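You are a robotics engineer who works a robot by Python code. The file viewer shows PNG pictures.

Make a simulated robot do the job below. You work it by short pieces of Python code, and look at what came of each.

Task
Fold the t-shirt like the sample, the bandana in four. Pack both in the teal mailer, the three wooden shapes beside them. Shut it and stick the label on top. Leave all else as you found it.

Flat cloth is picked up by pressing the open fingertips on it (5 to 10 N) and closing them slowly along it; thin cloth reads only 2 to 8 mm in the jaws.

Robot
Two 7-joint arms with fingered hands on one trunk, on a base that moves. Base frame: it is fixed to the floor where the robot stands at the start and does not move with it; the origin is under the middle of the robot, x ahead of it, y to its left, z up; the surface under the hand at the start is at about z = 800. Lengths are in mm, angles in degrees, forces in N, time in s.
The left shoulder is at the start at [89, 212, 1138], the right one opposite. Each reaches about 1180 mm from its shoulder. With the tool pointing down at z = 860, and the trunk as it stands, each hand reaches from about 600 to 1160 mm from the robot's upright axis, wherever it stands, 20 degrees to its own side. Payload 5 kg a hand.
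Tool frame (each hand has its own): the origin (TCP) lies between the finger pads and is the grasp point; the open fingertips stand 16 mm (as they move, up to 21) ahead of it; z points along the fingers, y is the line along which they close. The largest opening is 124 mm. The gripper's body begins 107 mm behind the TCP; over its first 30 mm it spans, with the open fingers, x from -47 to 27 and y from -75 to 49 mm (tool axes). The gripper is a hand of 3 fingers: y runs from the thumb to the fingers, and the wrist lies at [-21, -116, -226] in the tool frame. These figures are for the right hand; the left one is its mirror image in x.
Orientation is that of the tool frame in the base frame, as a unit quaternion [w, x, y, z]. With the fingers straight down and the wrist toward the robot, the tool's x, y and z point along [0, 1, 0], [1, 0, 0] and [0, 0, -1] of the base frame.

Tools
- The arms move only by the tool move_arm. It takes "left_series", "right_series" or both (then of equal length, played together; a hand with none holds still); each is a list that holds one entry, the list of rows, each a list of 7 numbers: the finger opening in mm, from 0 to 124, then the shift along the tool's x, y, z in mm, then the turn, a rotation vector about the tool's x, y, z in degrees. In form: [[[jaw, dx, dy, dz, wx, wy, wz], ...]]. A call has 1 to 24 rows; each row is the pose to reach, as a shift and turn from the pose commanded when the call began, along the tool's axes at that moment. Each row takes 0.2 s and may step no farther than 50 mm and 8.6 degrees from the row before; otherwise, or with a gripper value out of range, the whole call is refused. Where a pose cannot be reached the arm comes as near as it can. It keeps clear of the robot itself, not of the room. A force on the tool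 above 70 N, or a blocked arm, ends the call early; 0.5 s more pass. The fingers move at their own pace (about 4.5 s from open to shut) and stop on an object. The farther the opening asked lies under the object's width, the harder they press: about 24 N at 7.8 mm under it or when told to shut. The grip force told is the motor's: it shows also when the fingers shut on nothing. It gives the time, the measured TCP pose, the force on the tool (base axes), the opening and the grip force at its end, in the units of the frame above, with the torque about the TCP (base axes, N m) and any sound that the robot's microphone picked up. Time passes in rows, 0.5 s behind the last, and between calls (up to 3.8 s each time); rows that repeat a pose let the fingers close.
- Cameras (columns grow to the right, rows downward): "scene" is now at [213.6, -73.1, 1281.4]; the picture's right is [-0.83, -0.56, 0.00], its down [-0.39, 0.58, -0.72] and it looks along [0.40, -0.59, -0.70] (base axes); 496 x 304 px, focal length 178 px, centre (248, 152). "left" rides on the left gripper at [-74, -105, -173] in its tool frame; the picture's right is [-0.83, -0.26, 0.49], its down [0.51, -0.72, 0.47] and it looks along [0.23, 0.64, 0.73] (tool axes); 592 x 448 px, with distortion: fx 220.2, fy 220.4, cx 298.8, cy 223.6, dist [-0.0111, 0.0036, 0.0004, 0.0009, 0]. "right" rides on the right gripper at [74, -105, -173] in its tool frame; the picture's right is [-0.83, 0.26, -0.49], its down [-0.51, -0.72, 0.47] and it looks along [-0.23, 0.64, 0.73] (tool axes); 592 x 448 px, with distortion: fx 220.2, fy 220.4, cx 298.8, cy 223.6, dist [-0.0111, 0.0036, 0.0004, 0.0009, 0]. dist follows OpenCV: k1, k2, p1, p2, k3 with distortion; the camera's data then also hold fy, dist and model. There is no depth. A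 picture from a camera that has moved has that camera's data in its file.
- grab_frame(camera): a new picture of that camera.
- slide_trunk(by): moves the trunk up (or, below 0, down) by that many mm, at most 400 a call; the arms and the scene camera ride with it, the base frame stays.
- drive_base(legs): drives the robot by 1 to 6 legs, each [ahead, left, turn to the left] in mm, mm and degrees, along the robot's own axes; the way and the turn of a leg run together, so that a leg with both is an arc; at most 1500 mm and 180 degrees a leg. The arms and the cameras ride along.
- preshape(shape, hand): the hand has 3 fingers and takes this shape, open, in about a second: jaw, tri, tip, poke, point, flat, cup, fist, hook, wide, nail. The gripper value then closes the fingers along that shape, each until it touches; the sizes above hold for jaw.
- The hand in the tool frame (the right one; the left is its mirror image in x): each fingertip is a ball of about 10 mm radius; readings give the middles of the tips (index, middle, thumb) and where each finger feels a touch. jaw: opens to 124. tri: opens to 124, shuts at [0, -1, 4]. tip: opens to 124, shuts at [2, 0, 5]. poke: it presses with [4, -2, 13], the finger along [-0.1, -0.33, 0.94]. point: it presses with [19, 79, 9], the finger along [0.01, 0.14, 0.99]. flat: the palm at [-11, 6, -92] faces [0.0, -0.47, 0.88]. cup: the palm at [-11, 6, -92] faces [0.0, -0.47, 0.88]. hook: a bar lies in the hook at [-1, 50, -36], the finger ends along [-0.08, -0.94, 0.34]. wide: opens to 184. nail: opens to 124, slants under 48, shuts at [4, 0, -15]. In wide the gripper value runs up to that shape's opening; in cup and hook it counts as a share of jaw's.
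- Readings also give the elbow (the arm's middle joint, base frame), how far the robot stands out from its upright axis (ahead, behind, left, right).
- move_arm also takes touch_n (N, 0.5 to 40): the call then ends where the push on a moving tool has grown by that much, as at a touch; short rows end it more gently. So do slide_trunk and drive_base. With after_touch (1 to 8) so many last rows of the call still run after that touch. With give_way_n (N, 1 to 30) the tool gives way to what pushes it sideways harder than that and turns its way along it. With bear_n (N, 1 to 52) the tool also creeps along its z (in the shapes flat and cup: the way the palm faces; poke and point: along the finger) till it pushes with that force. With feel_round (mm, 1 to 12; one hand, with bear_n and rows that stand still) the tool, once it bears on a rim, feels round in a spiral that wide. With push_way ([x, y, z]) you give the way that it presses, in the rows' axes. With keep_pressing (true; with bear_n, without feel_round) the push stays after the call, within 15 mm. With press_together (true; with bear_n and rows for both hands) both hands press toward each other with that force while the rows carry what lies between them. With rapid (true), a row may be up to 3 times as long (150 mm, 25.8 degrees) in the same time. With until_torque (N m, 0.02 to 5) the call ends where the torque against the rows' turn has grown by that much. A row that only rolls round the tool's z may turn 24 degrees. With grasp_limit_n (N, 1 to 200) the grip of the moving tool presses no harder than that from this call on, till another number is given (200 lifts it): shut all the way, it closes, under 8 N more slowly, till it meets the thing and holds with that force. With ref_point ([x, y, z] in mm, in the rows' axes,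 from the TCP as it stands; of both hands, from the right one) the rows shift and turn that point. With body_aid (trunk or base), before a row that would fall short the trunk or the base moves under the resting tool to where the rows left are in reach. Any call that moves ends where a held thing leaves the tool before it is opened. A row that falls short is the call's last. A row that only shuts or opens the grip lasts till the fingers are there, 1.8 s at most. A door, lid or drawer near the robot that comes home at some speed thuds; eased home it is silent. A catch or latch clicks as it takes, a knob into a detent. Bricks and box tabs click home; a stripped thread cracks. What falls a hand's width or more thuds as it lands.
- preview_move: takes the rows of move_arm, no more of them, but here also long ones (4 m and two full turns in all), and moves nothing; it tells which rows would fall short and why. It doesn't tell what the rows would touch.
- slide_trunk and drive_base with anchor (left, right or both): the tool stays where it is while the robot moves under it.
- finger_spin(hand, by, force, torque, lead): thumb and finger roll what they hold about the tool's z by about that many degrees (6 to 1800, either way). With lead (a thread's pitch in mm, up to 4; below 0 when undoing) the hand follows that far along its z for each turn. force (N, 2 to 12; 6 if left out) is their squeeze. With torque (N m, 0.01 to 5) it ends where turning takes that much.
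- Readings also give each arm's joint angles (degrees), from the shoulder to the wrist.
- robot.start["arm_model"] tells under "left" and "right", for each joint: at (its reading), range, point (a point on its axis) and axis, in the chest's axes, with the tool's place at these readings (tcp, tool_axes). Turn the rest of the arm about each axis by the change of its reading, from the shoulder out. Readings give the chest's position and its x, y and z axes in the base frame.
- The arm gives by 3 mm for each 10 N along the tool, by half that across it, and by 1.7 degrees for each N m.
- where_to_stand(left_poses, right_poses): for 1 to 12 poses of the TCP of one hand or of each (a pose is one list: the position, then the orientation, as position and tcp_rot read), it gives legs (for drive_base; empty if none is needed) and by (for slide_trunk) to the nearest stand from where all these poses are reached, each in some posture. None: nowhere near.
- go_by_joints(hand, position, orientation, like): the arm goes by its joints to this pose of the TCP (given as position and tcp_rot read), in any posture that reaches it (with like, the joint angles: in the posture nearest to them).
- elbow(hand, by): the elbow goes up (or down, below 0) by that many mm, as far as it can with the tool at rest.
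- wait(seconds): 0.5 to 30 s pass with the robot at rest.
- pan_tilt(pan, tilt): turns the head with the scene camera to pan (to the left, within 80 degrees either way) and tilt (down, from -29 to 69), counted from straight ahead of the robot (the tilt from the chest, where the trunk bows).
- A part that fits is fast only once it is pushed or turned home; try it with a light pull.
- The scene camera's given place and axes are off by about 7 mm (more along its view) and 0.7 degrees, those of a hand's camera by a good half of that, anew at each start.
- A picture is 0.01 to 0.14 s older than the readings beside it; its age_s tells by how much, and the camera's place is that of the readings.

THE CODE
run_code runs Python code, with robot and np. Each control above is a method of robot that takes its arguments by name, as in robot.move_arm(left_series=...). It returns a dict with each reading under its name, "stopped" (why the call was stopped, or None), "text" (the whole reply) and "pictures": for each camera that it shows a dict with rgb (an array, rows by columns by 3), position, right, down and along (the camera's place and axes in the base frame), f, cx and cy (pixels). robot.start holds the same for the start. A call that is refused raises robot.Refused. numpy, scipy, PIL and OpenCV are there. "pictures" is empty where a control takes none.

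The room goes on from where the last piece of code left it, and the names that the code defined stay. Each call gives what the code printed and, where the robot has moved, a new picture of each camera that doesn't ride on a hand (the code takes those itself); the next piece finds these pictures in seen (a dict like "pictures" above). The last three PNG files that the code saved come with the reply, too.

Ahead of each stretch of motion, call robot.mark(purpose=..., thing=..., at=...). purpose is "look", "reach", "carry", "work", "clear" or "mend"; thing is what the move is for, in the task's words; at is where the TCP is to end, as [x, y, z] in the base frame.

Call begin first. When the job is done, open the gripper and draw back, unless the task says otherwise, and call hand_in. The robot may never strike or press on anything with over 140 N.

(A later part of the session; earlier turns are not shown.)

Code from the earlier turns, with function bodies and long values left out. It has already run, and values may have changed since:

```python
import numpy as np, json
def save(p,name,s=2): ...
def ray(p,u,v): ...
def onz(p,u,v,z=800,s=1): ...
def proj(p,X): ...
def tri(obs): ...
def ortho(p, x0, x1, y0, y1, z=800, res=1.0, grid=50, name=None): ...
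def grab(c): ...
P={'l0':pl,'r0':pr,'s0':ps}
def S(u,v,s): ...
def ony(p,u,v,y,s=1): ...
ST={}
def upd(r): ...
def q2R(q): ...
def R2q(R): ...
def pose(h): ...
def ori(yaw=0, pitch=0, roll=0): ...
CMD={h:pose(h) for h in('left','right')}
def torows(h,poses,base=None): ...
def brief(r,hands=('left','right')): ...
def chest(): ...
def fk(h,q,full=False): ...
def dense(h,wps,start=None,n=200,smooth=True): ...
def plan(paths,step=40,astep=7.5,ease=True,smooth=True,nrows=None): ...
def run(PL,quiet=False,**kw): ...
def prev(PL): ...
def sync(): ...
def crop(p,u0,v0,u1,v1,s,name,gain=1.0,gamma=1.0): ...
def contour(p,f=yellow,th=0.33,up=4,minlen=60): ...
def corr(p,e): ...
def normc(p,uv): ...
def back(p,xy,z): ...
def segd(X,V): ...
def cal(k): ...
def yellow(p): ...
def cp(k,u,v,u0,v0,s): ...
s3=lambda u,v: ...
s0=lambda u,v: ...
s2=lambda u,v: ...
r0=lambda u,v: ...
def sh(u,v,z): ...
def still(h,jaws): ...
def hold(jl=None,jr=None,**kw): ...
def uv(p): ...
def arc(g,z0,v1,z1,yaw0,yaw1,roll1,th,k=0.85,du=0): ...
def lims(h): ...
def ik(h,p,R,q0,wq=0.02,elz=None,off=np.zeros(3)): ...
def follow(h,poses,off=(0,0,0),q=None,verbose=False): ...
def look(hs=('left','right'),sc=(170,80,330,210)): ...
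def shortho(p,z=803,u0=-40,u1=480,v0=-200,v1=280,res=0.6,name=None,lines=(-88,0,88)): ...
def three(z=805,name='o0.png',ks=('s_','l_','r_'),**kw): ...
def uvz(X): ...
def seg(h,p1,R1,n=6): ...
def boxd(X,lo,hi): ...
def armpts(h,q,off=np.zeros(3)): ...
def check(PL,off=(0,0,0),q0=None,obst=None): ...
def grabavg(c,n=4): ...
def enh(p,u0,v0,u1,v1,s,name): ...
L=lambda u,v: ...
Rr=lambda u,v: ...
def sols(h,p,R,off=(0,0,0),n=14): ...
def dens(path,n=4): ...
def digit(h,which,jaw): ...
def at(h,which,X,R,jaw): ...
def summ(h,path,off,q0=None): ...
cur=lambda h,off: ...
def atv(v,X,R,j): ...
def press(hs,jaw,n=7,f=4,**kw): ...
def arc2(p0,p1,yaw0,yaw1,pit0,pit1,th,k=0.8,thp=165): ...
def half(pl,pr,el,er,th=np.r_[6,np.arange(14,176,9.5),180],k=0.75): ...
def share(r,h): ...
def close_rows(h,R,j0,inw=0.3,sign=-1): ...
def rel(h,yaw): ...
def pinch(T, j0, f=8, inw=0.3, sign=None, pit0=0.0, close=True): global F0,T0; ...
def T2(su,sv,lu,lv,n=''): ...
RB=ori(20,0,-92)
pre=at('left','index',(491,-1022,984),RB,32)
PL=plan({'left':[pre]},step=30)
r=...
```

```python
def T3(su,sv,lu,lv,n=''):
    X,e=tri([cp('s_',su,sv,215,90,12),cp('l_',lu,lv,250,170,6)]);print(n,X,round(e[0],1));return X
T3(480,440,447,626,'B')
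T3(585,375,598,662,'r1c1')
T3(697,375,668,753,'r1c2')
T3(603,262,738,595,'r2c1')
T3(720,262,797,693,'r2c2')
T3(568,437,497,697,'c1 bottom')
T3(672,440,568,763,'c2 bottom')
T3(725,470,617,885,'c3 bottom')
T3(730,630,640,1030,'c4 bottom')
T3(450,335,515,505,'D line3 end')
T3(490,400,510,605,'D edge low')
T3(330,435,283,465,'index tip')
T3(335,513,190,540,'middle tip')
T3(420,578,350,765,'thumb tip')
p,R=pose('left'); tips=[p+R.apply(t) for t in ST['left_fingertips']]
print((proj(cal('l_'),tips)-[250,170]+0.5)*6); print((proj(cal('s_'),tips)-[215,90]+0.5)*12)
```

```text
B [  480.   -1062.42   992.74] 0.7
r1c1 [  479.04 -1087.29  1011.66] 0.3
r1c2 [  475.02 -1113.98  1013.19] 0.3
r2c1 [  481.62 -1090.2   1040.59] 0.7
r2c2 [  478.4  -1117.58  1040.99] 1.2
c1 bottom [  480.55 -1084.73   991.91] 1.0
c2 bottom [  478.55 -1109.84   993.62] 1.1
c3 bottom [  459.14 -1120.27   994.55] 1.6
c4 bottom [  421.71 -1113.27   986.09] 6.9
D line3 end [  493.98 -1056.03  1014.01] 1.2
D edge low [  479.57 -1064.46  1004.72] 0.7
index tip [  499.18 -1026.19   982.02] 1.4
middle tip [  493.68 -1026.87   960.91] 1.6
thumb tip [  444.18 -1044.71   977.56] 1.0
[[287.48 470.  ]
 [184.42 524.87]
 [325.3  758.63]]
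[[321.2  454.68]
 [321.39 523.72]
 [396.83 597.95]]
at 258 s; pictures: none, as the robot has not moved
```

```python
robot.mark(purpose='reach',thing='bandana corner',at=[463,-1086,1001])
PL=plan({'left':[at('left','index',(488,-1062,985),RB,32),at('left','index',(488,-1080,990),RB,30),at('left','index',(487,-1082,1008),RB,28)]},step=18)
r=run(PL)
P['l_']=grabavg('left',3); P['s_']=grabavg('scene',3)
crop(P['l_'],230,170,430,350,6,'l.png',gain=1.3)
crop(P['s_'],215,90,305,165,12,'s.png',gain=1.4)
```

```text
t 260.1 stopped: None
  left [462.9, -1086.1, 999.2] F [0.1, -0.2, -0.8] open 27.4 grip 0.1 J [51.3, 21.6, -33.6, 131.5, 4.1, -42.4, 115.7] elb [47.0, -634.9, 715.8]
  > left joints allow a turn about the tool's z of: [330.0, -110.0]
  > stops so far: 1
at 260 s; pictures: scene, l.png, s.png
```

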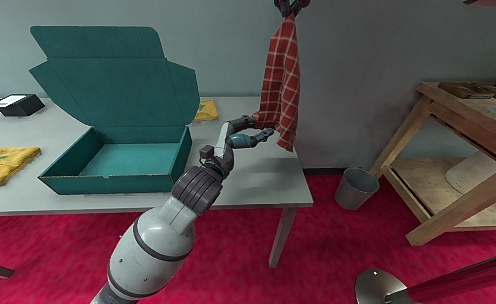

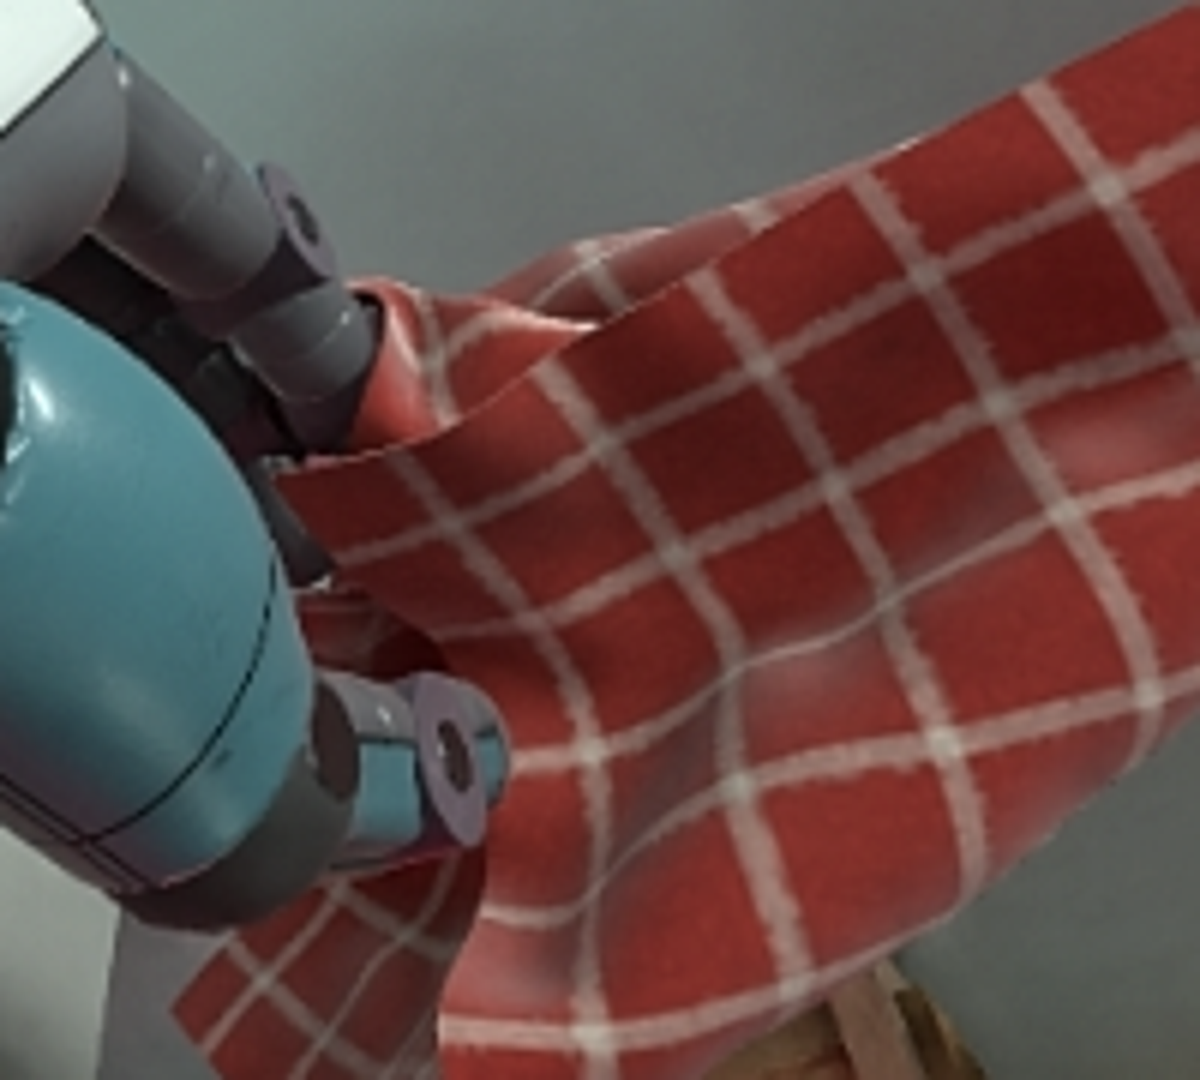

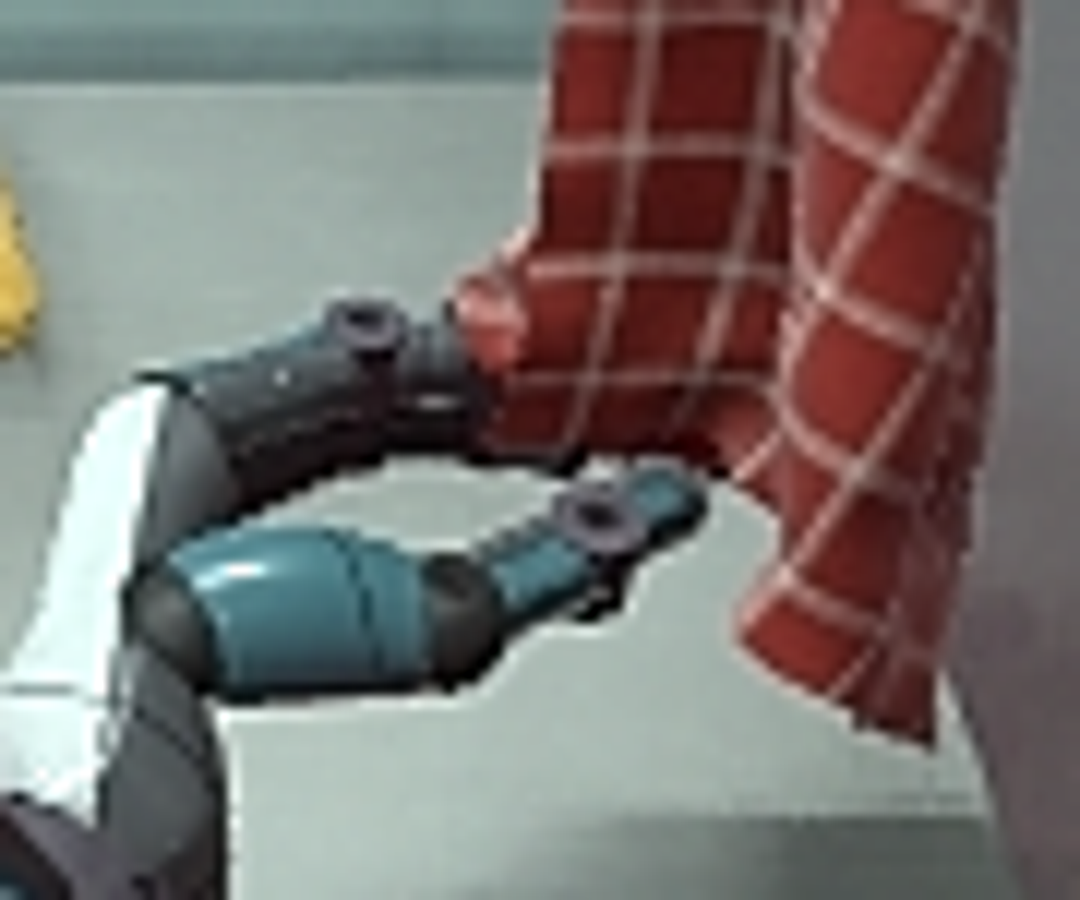

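```python
rows=[at('left','index',(487,-1083,1007),RB,j) for j in (24,20,15,10,5,0,0,0)]
r=run({'left':rows})
robot.mark(purpose='work',thing='bandana',at=[455,-1040,1030])
p,R=pose('left')
r=run(plan({'left':[(p+np.array([-12,18,4]),RB,0),(p+np.array([-25,50,30]),ori(15,0,-82),0)]},step=20))
P['l_']=grabavg('left',2); P['s_']=grabavg('scene',2)
crop(P['l_'],200,120,500,390,4,'l.png',gain=1.3)
crop(P['s_'],200,0,330,165,7,'s.png',gain=1.4)
```

```text
t 262.5 stopped: None
  left [476.0, -1082.5, 998.7] F [0.1, -0.2, -0.7] open 0.0 grip 23.9 J [52.3, 22.0, -33.2, 129.9, 5.4, -41.5, 115.4] elb [54.0, -633.0, 718.8]
  > left joints allow a turn about the tool's z of: [330.0, -110.0]
  > stops so far: 1
t 264.3 stopped: None
  left [450.3, -1032.2, 1029.2] F [0.1, -0.1, -0.9] open 0.0 grip 24.4 J [61.0, 36.7, -33.3, 136.0, 22.3, -48.4, 114.1] elb [90.0, -522.9, 799.2]
  > left joints allow a turn about the tool's z of: [360.0, -100.0]
  > stops so far: 1
at 267 s; pictures: scene, l.png, s.png
```

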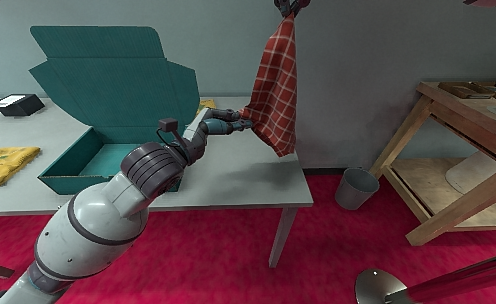

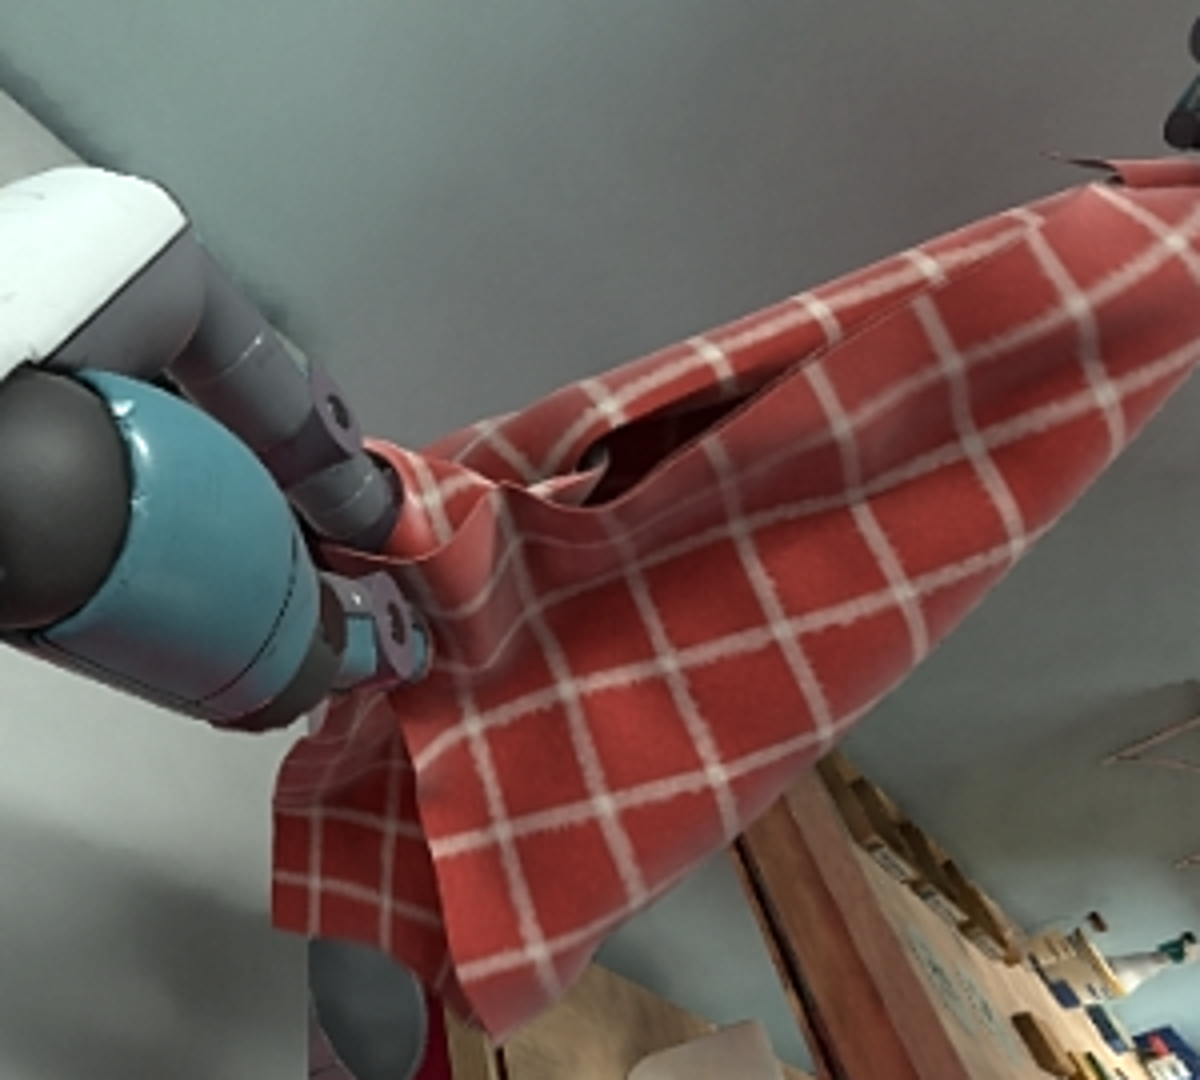

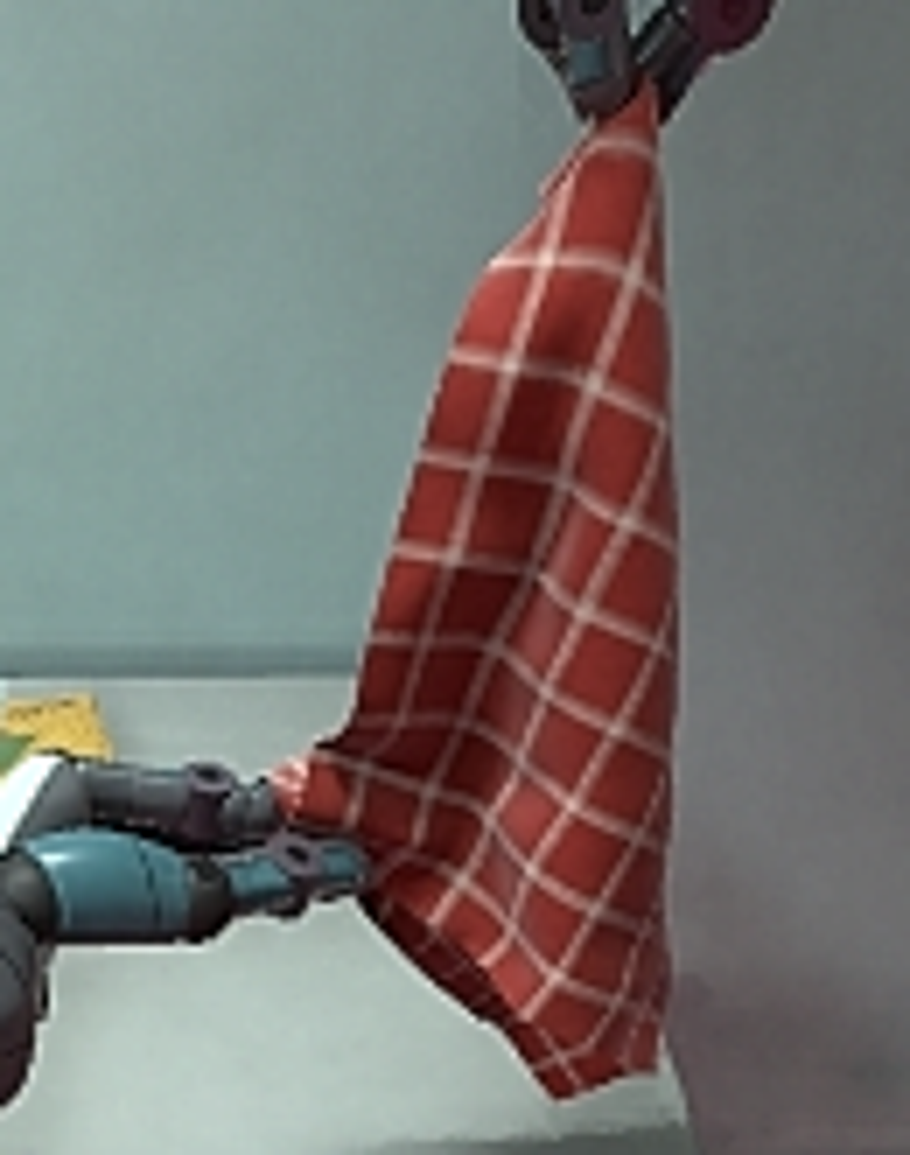

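```python
robot.mark(purpose='work',thing='bandana',at=[460,-950,1150])
L=[((452,-985,1085),ori(5,0,-60),0),((455,-950,1150),ori(-8,0,-32),0)]
Rr=[((480,-1150,1235),ori(50,10,15),0),((461,-1185,1156),ori(12,0,32),0)]
PL=plan({'left':L,'right':Rr},step=22,astep=6)
print([round(np.linalg.norm(a[0]-b[0])) for a,b in zip(PL['left'],PL['right'])])
if check(PL): 
    r=run(PL)
    look(sc=(170,20,350,170))
```

```text
[254, 247, 240, 235, 230, 226, 223, 221, 220, 220, 223, 227, 232, 235]
left ik err 0.0 margin 8.0 table (115, 4, 0) {'lid': (162, 13, 12), 'box': (108, 6, 0), 'wingL': (324, 4, 13), 'wingR': (158, 13, 7), 'post': (841, 12, 0)} q [107.52  45.52 -42.56 121.24  77.16 -83.7   70.54] elbow [ 227.07 -468.8  1064.16]
right ik err 0.0 margin 27.5 table (404, 13, 13) {'lid': (346, 13, 0), 'box': (523, 13, 13), 'wingL': (706, 13, 0), 'wingR': (329, 13, 0), 'post': (171, 3, 13)} q [136.54  68.16 -79.12 116.5  101.46 -60.81  50.74] elbow [   89.09 -1648.04  1190.19]
t 271.1 stopped: None
  left [454.0, -950.1, 1150.1] F [0.1, -0.5, -0.5] open 0.0 grip 24.0 J [108.5, 46.1, -43.6, 121.5, 77.5, -82.8, 70.9] elb [224.8, -464.9, 1068.0]
  right [460.1, -1185.0, 1156.3] F [0.0, 0.7, 0.7] open 1.4 grip 23.8 J [137.0, 68.2, -79.2, 116.5, 101.7, -61.1, 50.7] elb [89.1, -1648.0, 1190.2]
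  > left joints allow a turn about the tool's z of: [220.0, -140.0]
  > right joints allow a turn about the tool's z of: [150.0, -200.0]
  > stops so far: 1
at 274 s; pictures: scene, l.png, r.png, s.png
```

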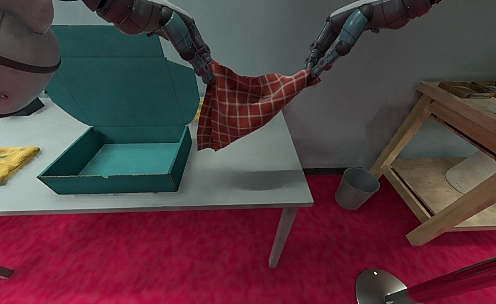

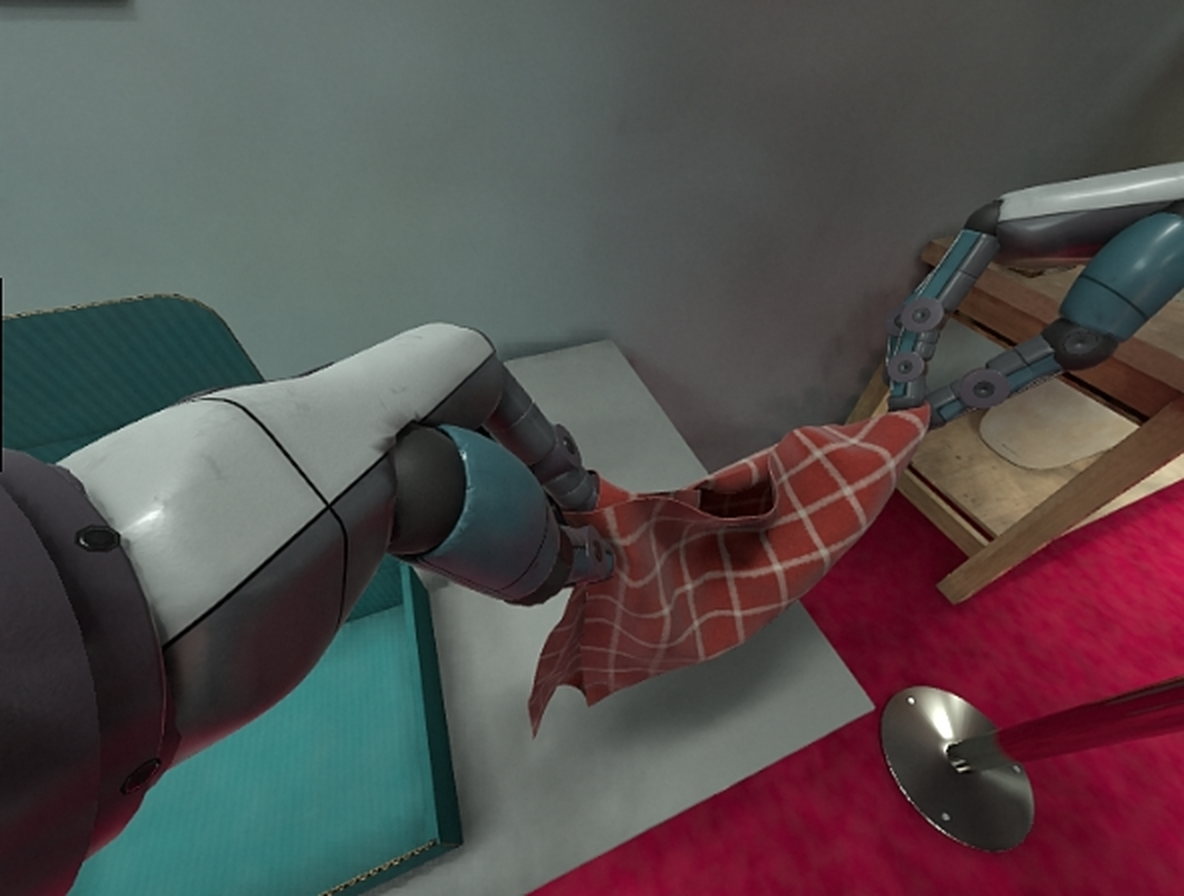

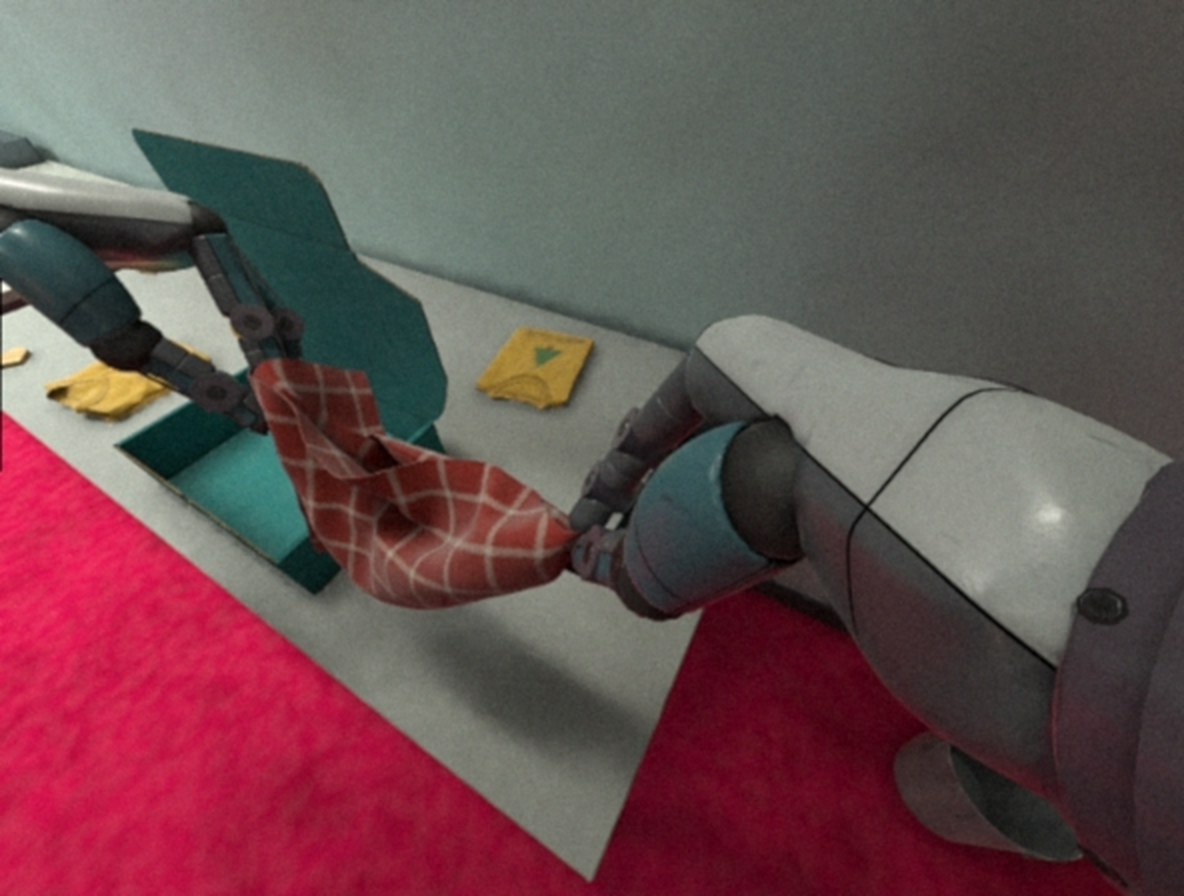

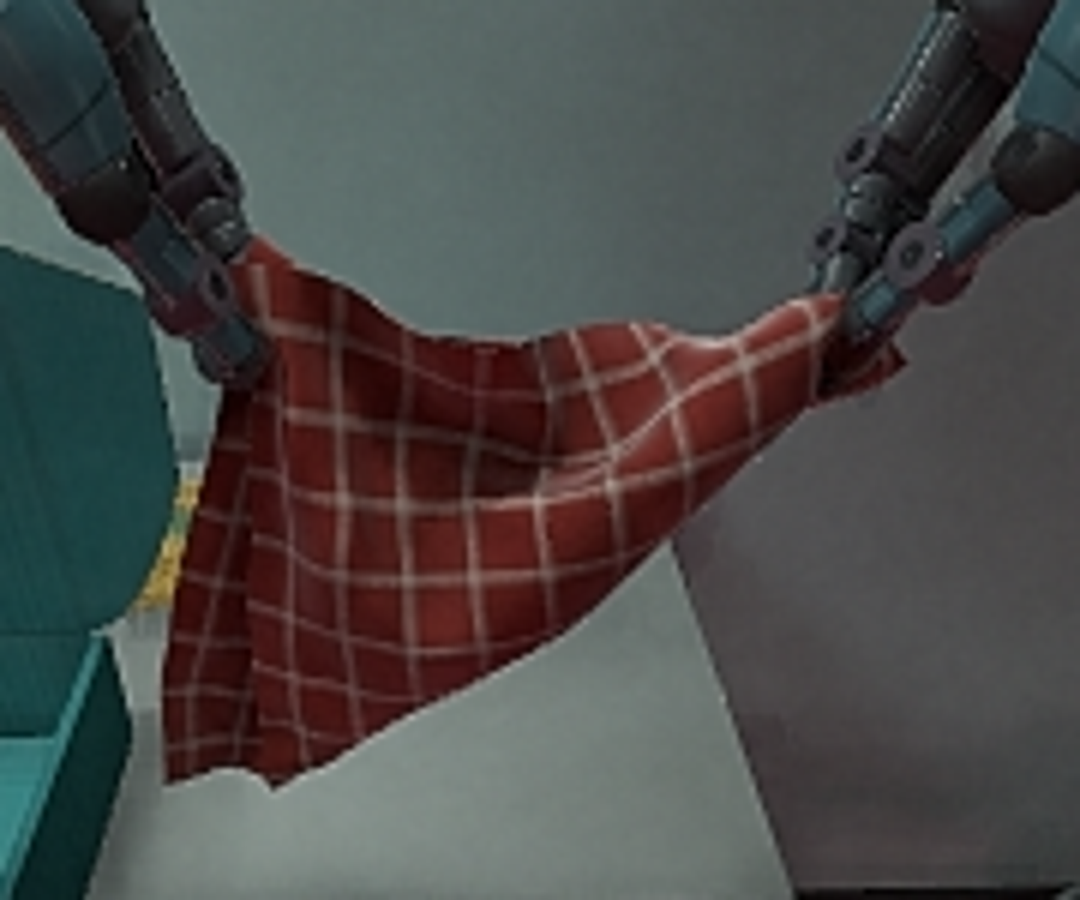

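```python
P['l_']=grabavg('left',4); P['r_']=grabavg('right',4)
crop(P['l_'],250,200,410,320,8,'l.png',gain=1.5)
crop(P['r_'],90,140,310,320,6,'r.png',gain=1.7)
print(ST['text'])
```

```text
Traceback (most recent call last):
  File "code92", line 4, in <module>
    print(ST['text'])
          ~~^^^^^^^^
KeyError: 'text'
at 282 s; pictures: l.png, r.png
```

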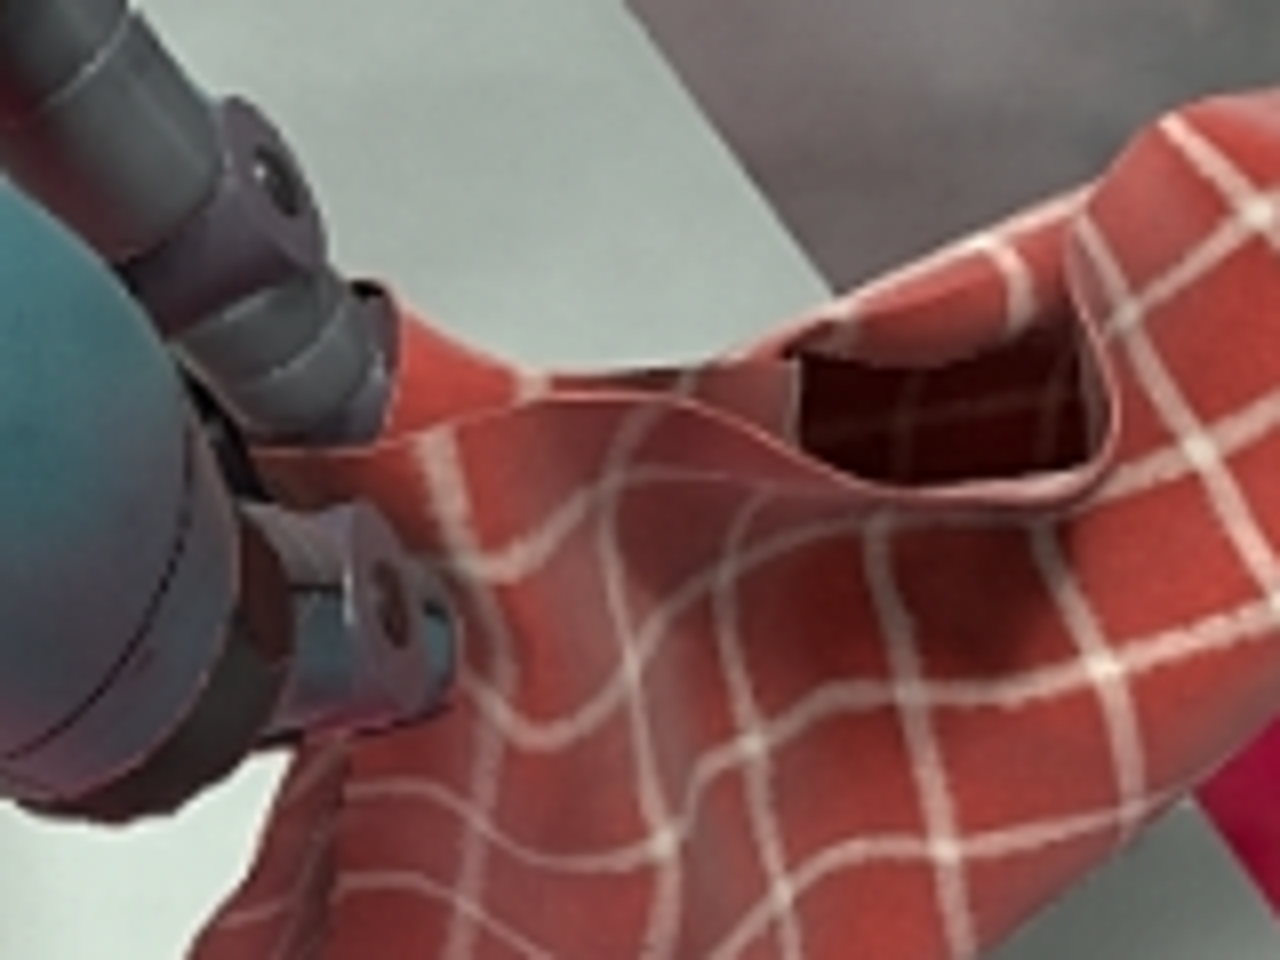

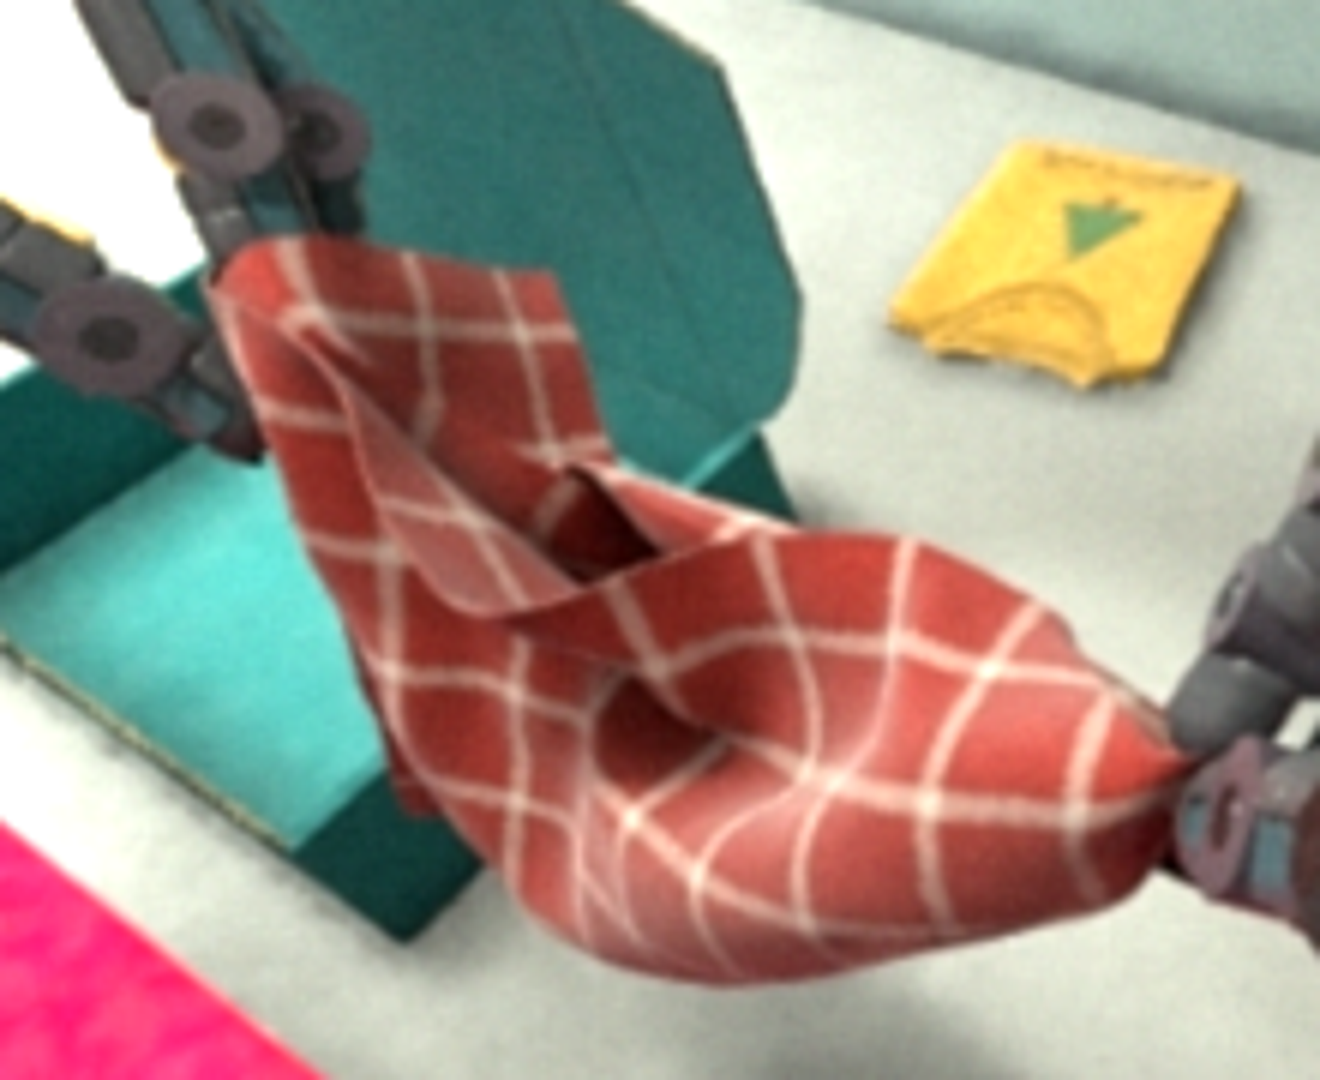

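```python
robot.mark(purpose='mend',thing='bandana',at=[455,-932,1150])
p,R=CMD['left']
rows=[(p+np.array([0,d,0]),R,0) for d in (0,0,3,6,9,12,15,18)]
r=run({'left':rows},grasp_limit_n=2)
print(r['text'])
P['l_']=grab('left'); P['r_']=grab('right'); P['s_']=grab('scene')
crop(P['l_'],230,170,490,390,4,'l.png',gain=1.3)
crop(P['r_'],80,130,320,330,5,'r.png',gain=1.6)
crop(P['s_'],170,20,350,190,5,'s.png',gain=1.2)
```

```text
t 285.0 stopped: None
  left [454.7, -932.2, 1150.4] F [-0.2, -0.4, -0.1] open 0.0 grip 2.1 J [107.6, 48.0, -42.4, 121.3, 78.9, -82.3, 69.1] elb [213.2, -453.1, 1066.8]
  > left joints allow a turn about the tool's z of: [220.0, -140.0]
  > stops so far: 1
time: 285.0
left_position: [454.7, -932.2, 1150.4]
left_tcp_rot: [0.183, 0.726, 0.63, -0.207]
left_wrist_force: [-0.2, -0.4, -0.1]
left_torque: [0.06, -0.03, 0.05]
left_opening: 0.0
left_grip_force: 2.1
left_shape: jaw
left_fingertips: [[-8.0, 6.2, 7.0], [15.4, 3.9, 5.1], [2.3, -9.6, 4.4]]
left_joint angles: [107.6, 48.0, -42.4, 121.3, 78.9, -82.3, 69.1]
left_elbow: [213.2, -453.1, 1066.8]
right_position: [460.3, -1185.2, 1156.5]
right_tcp_rot: [-0.213, 0.605, 0.748, 0.172]
right_wrist_force: [-0.1, 0.8, 0.7]
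right_torque: [-0.19, 0.02, -0.04]
right_opening: 1.4
right_grip_force: 24.6
right_shape: jaw
right_fingertips: [[7.6, 10.1, 3.5], [-15.2, 8.3, 3.3], [-0.6, -4.7, 1.1]]
right_joint angles: [137.0, 68.2, -79.2, 116.4, 101.7, -61.1, 50.6]
right_elbow: [89.1, -1648.0, 1190.2]
left joints allow a turn about the tool's z of: [220.0, -140.0]
trunk travel left (down, up): [-328.0, 235.0]
robot x, y, heading: [-208.8, -1004.7, 0.3]
stands out: [730.0, 290.0, 640.0, 730.0]
chest position: [-133.4, -1005.8, 1146.1]
chest axes: [[0.8317, 0.0029, -0.5552], [-0.0035, 1.0, 0.0], [0.5552, 0.0019, 0.8317]]
head pan, tilt: [-5.1, 42.1]
stops so far: 1
at 287 s; pictures: scene, l.png, r.png, s.png
```

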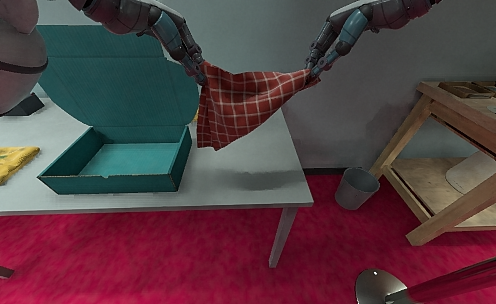

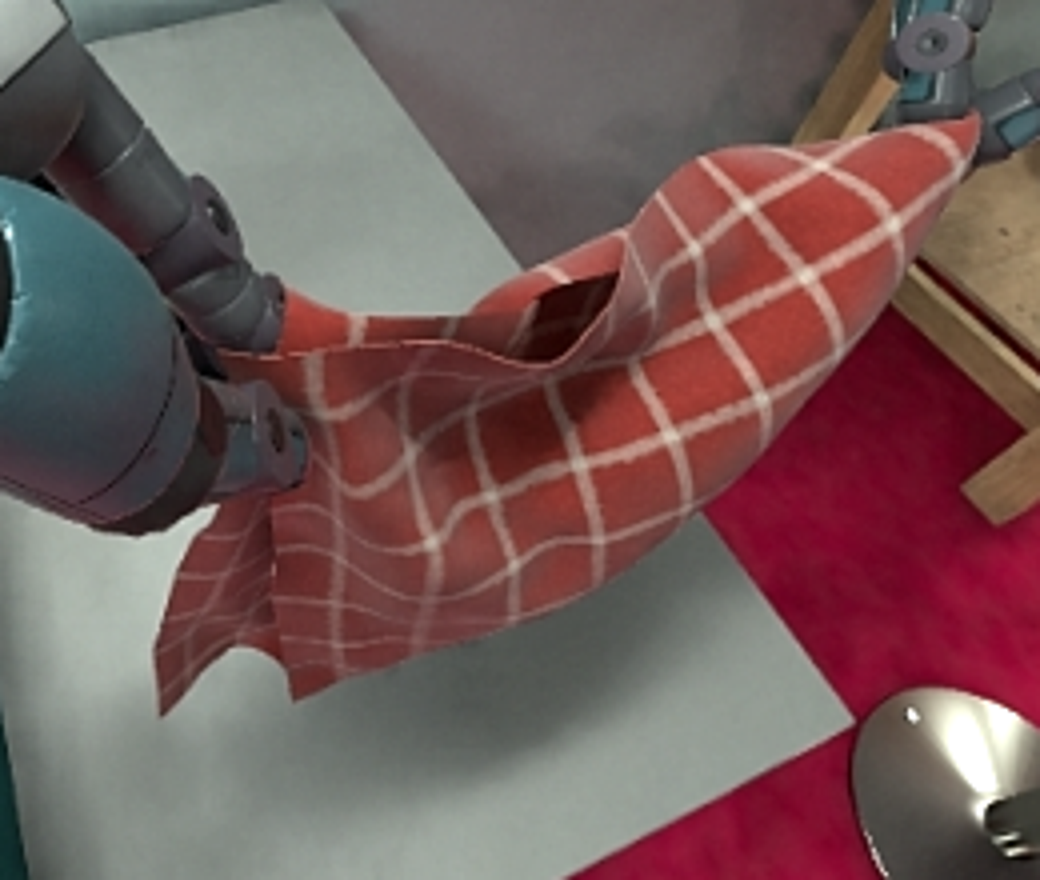

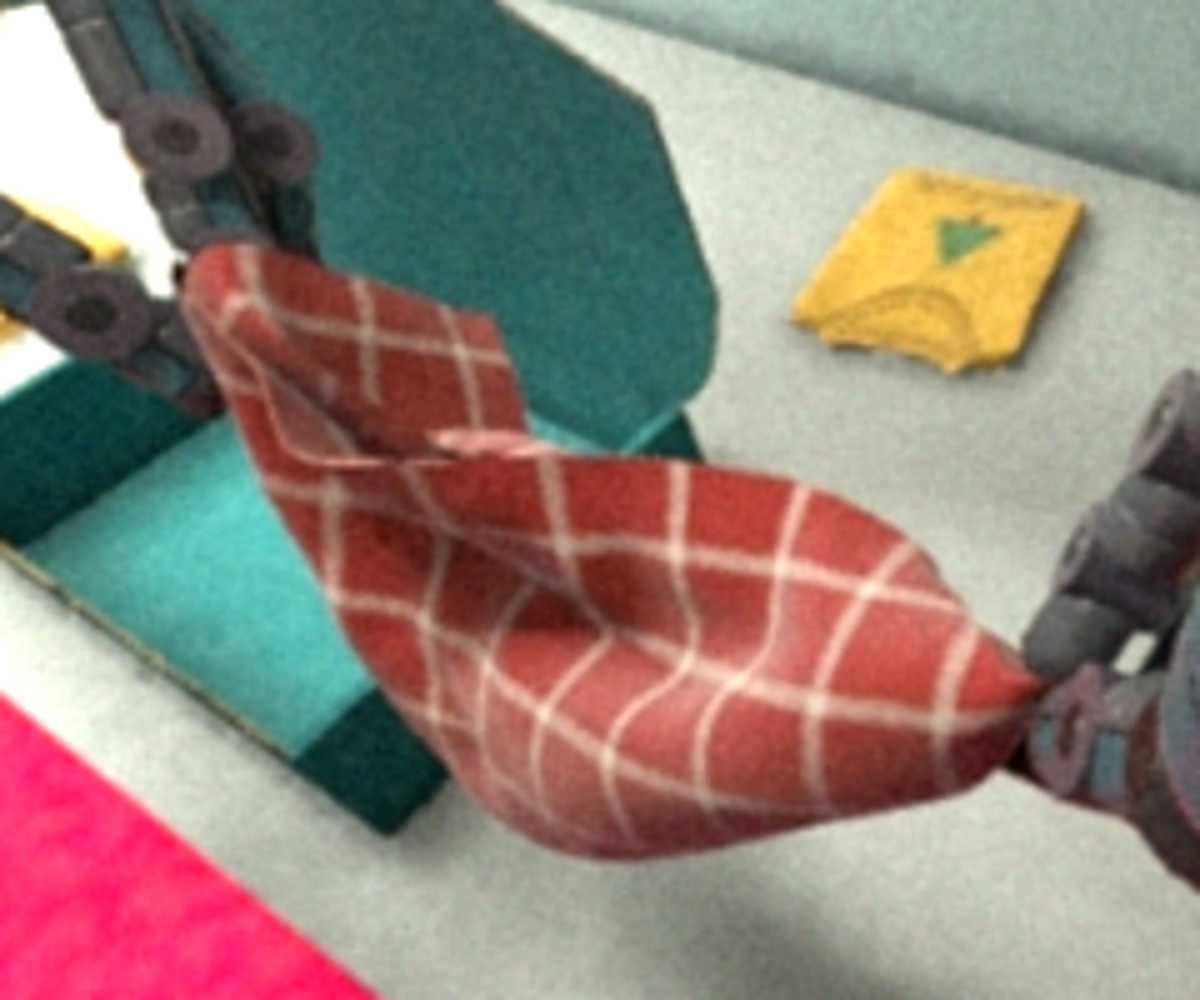

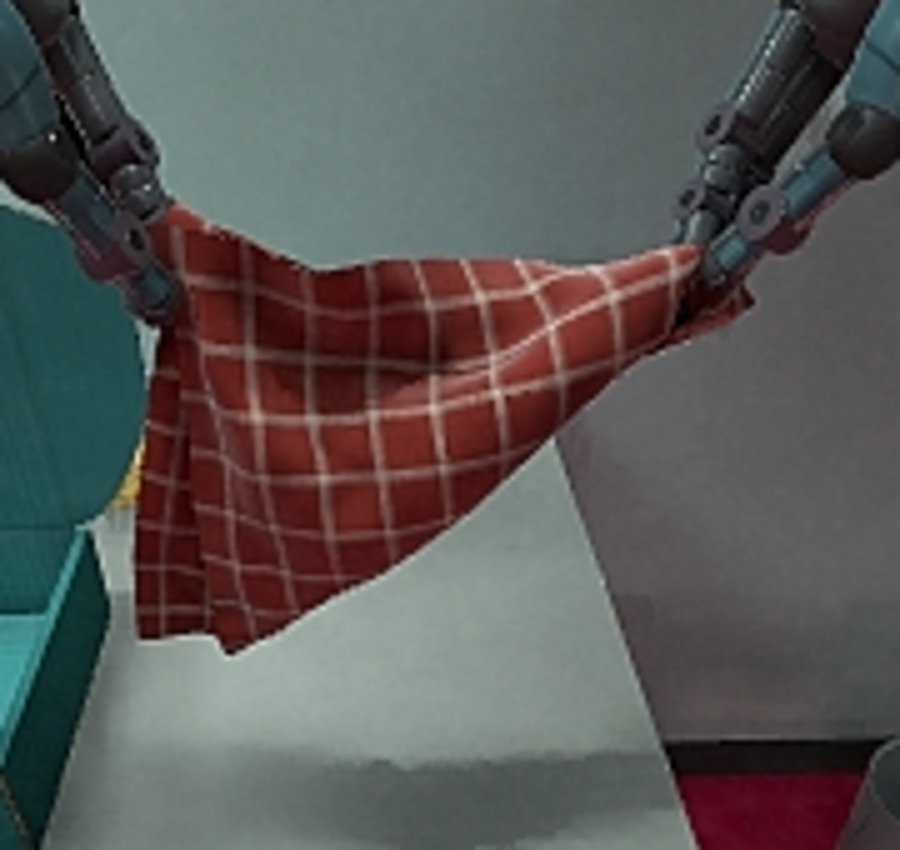

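```python
p,R=CMD['left']
rows=[(p+np.array([0,d,0]),R,0) for d in (3,6,9,12,15,15,15)]
r=run({'left':rows},grasp_limit_n=2)
print(r['left_fingertips'],r['right_wrist_force'],r['right_opening'],r['right_torque'])
def three3():
    P['l_']=grab('left'); P['r_']=grab('right'); P['s_']=grab('scene')
    crop(P['l_'],230,170,490,390,4,'l.png',gain=1.3)
    crop(P['r_'],80,130,320,330,5,'r.png',gain=1.6)
    crop(P['s_'],170,20,350,190,5,'s.png',gain=1.2)
three3()
```

```text
t 292.9 stopped: None
  left [453.7, -916.9, 1150.0] F [-4.8, -3.7, -1.2] open 0.0 grip 2.3 J [107.0, 50.0, -41.9, 121.4, 80.1, -81.5, 67.7] elb [200.9, -442.1, 1067.9]
  > left joints allow a turn about the tool's z of: [220.0, -140.0]
  > stops so far: 1
[[-8.4, 6.0, 6.9], [14.3, 2.8, 5.3], [2.2, -10.4, 4.5]] [-0.3, 0.8, 0.5] 1.4 [-0.14, -0.01, -0.04]
at 295 s; pictures: scene, l.png, r.png, s.png
```

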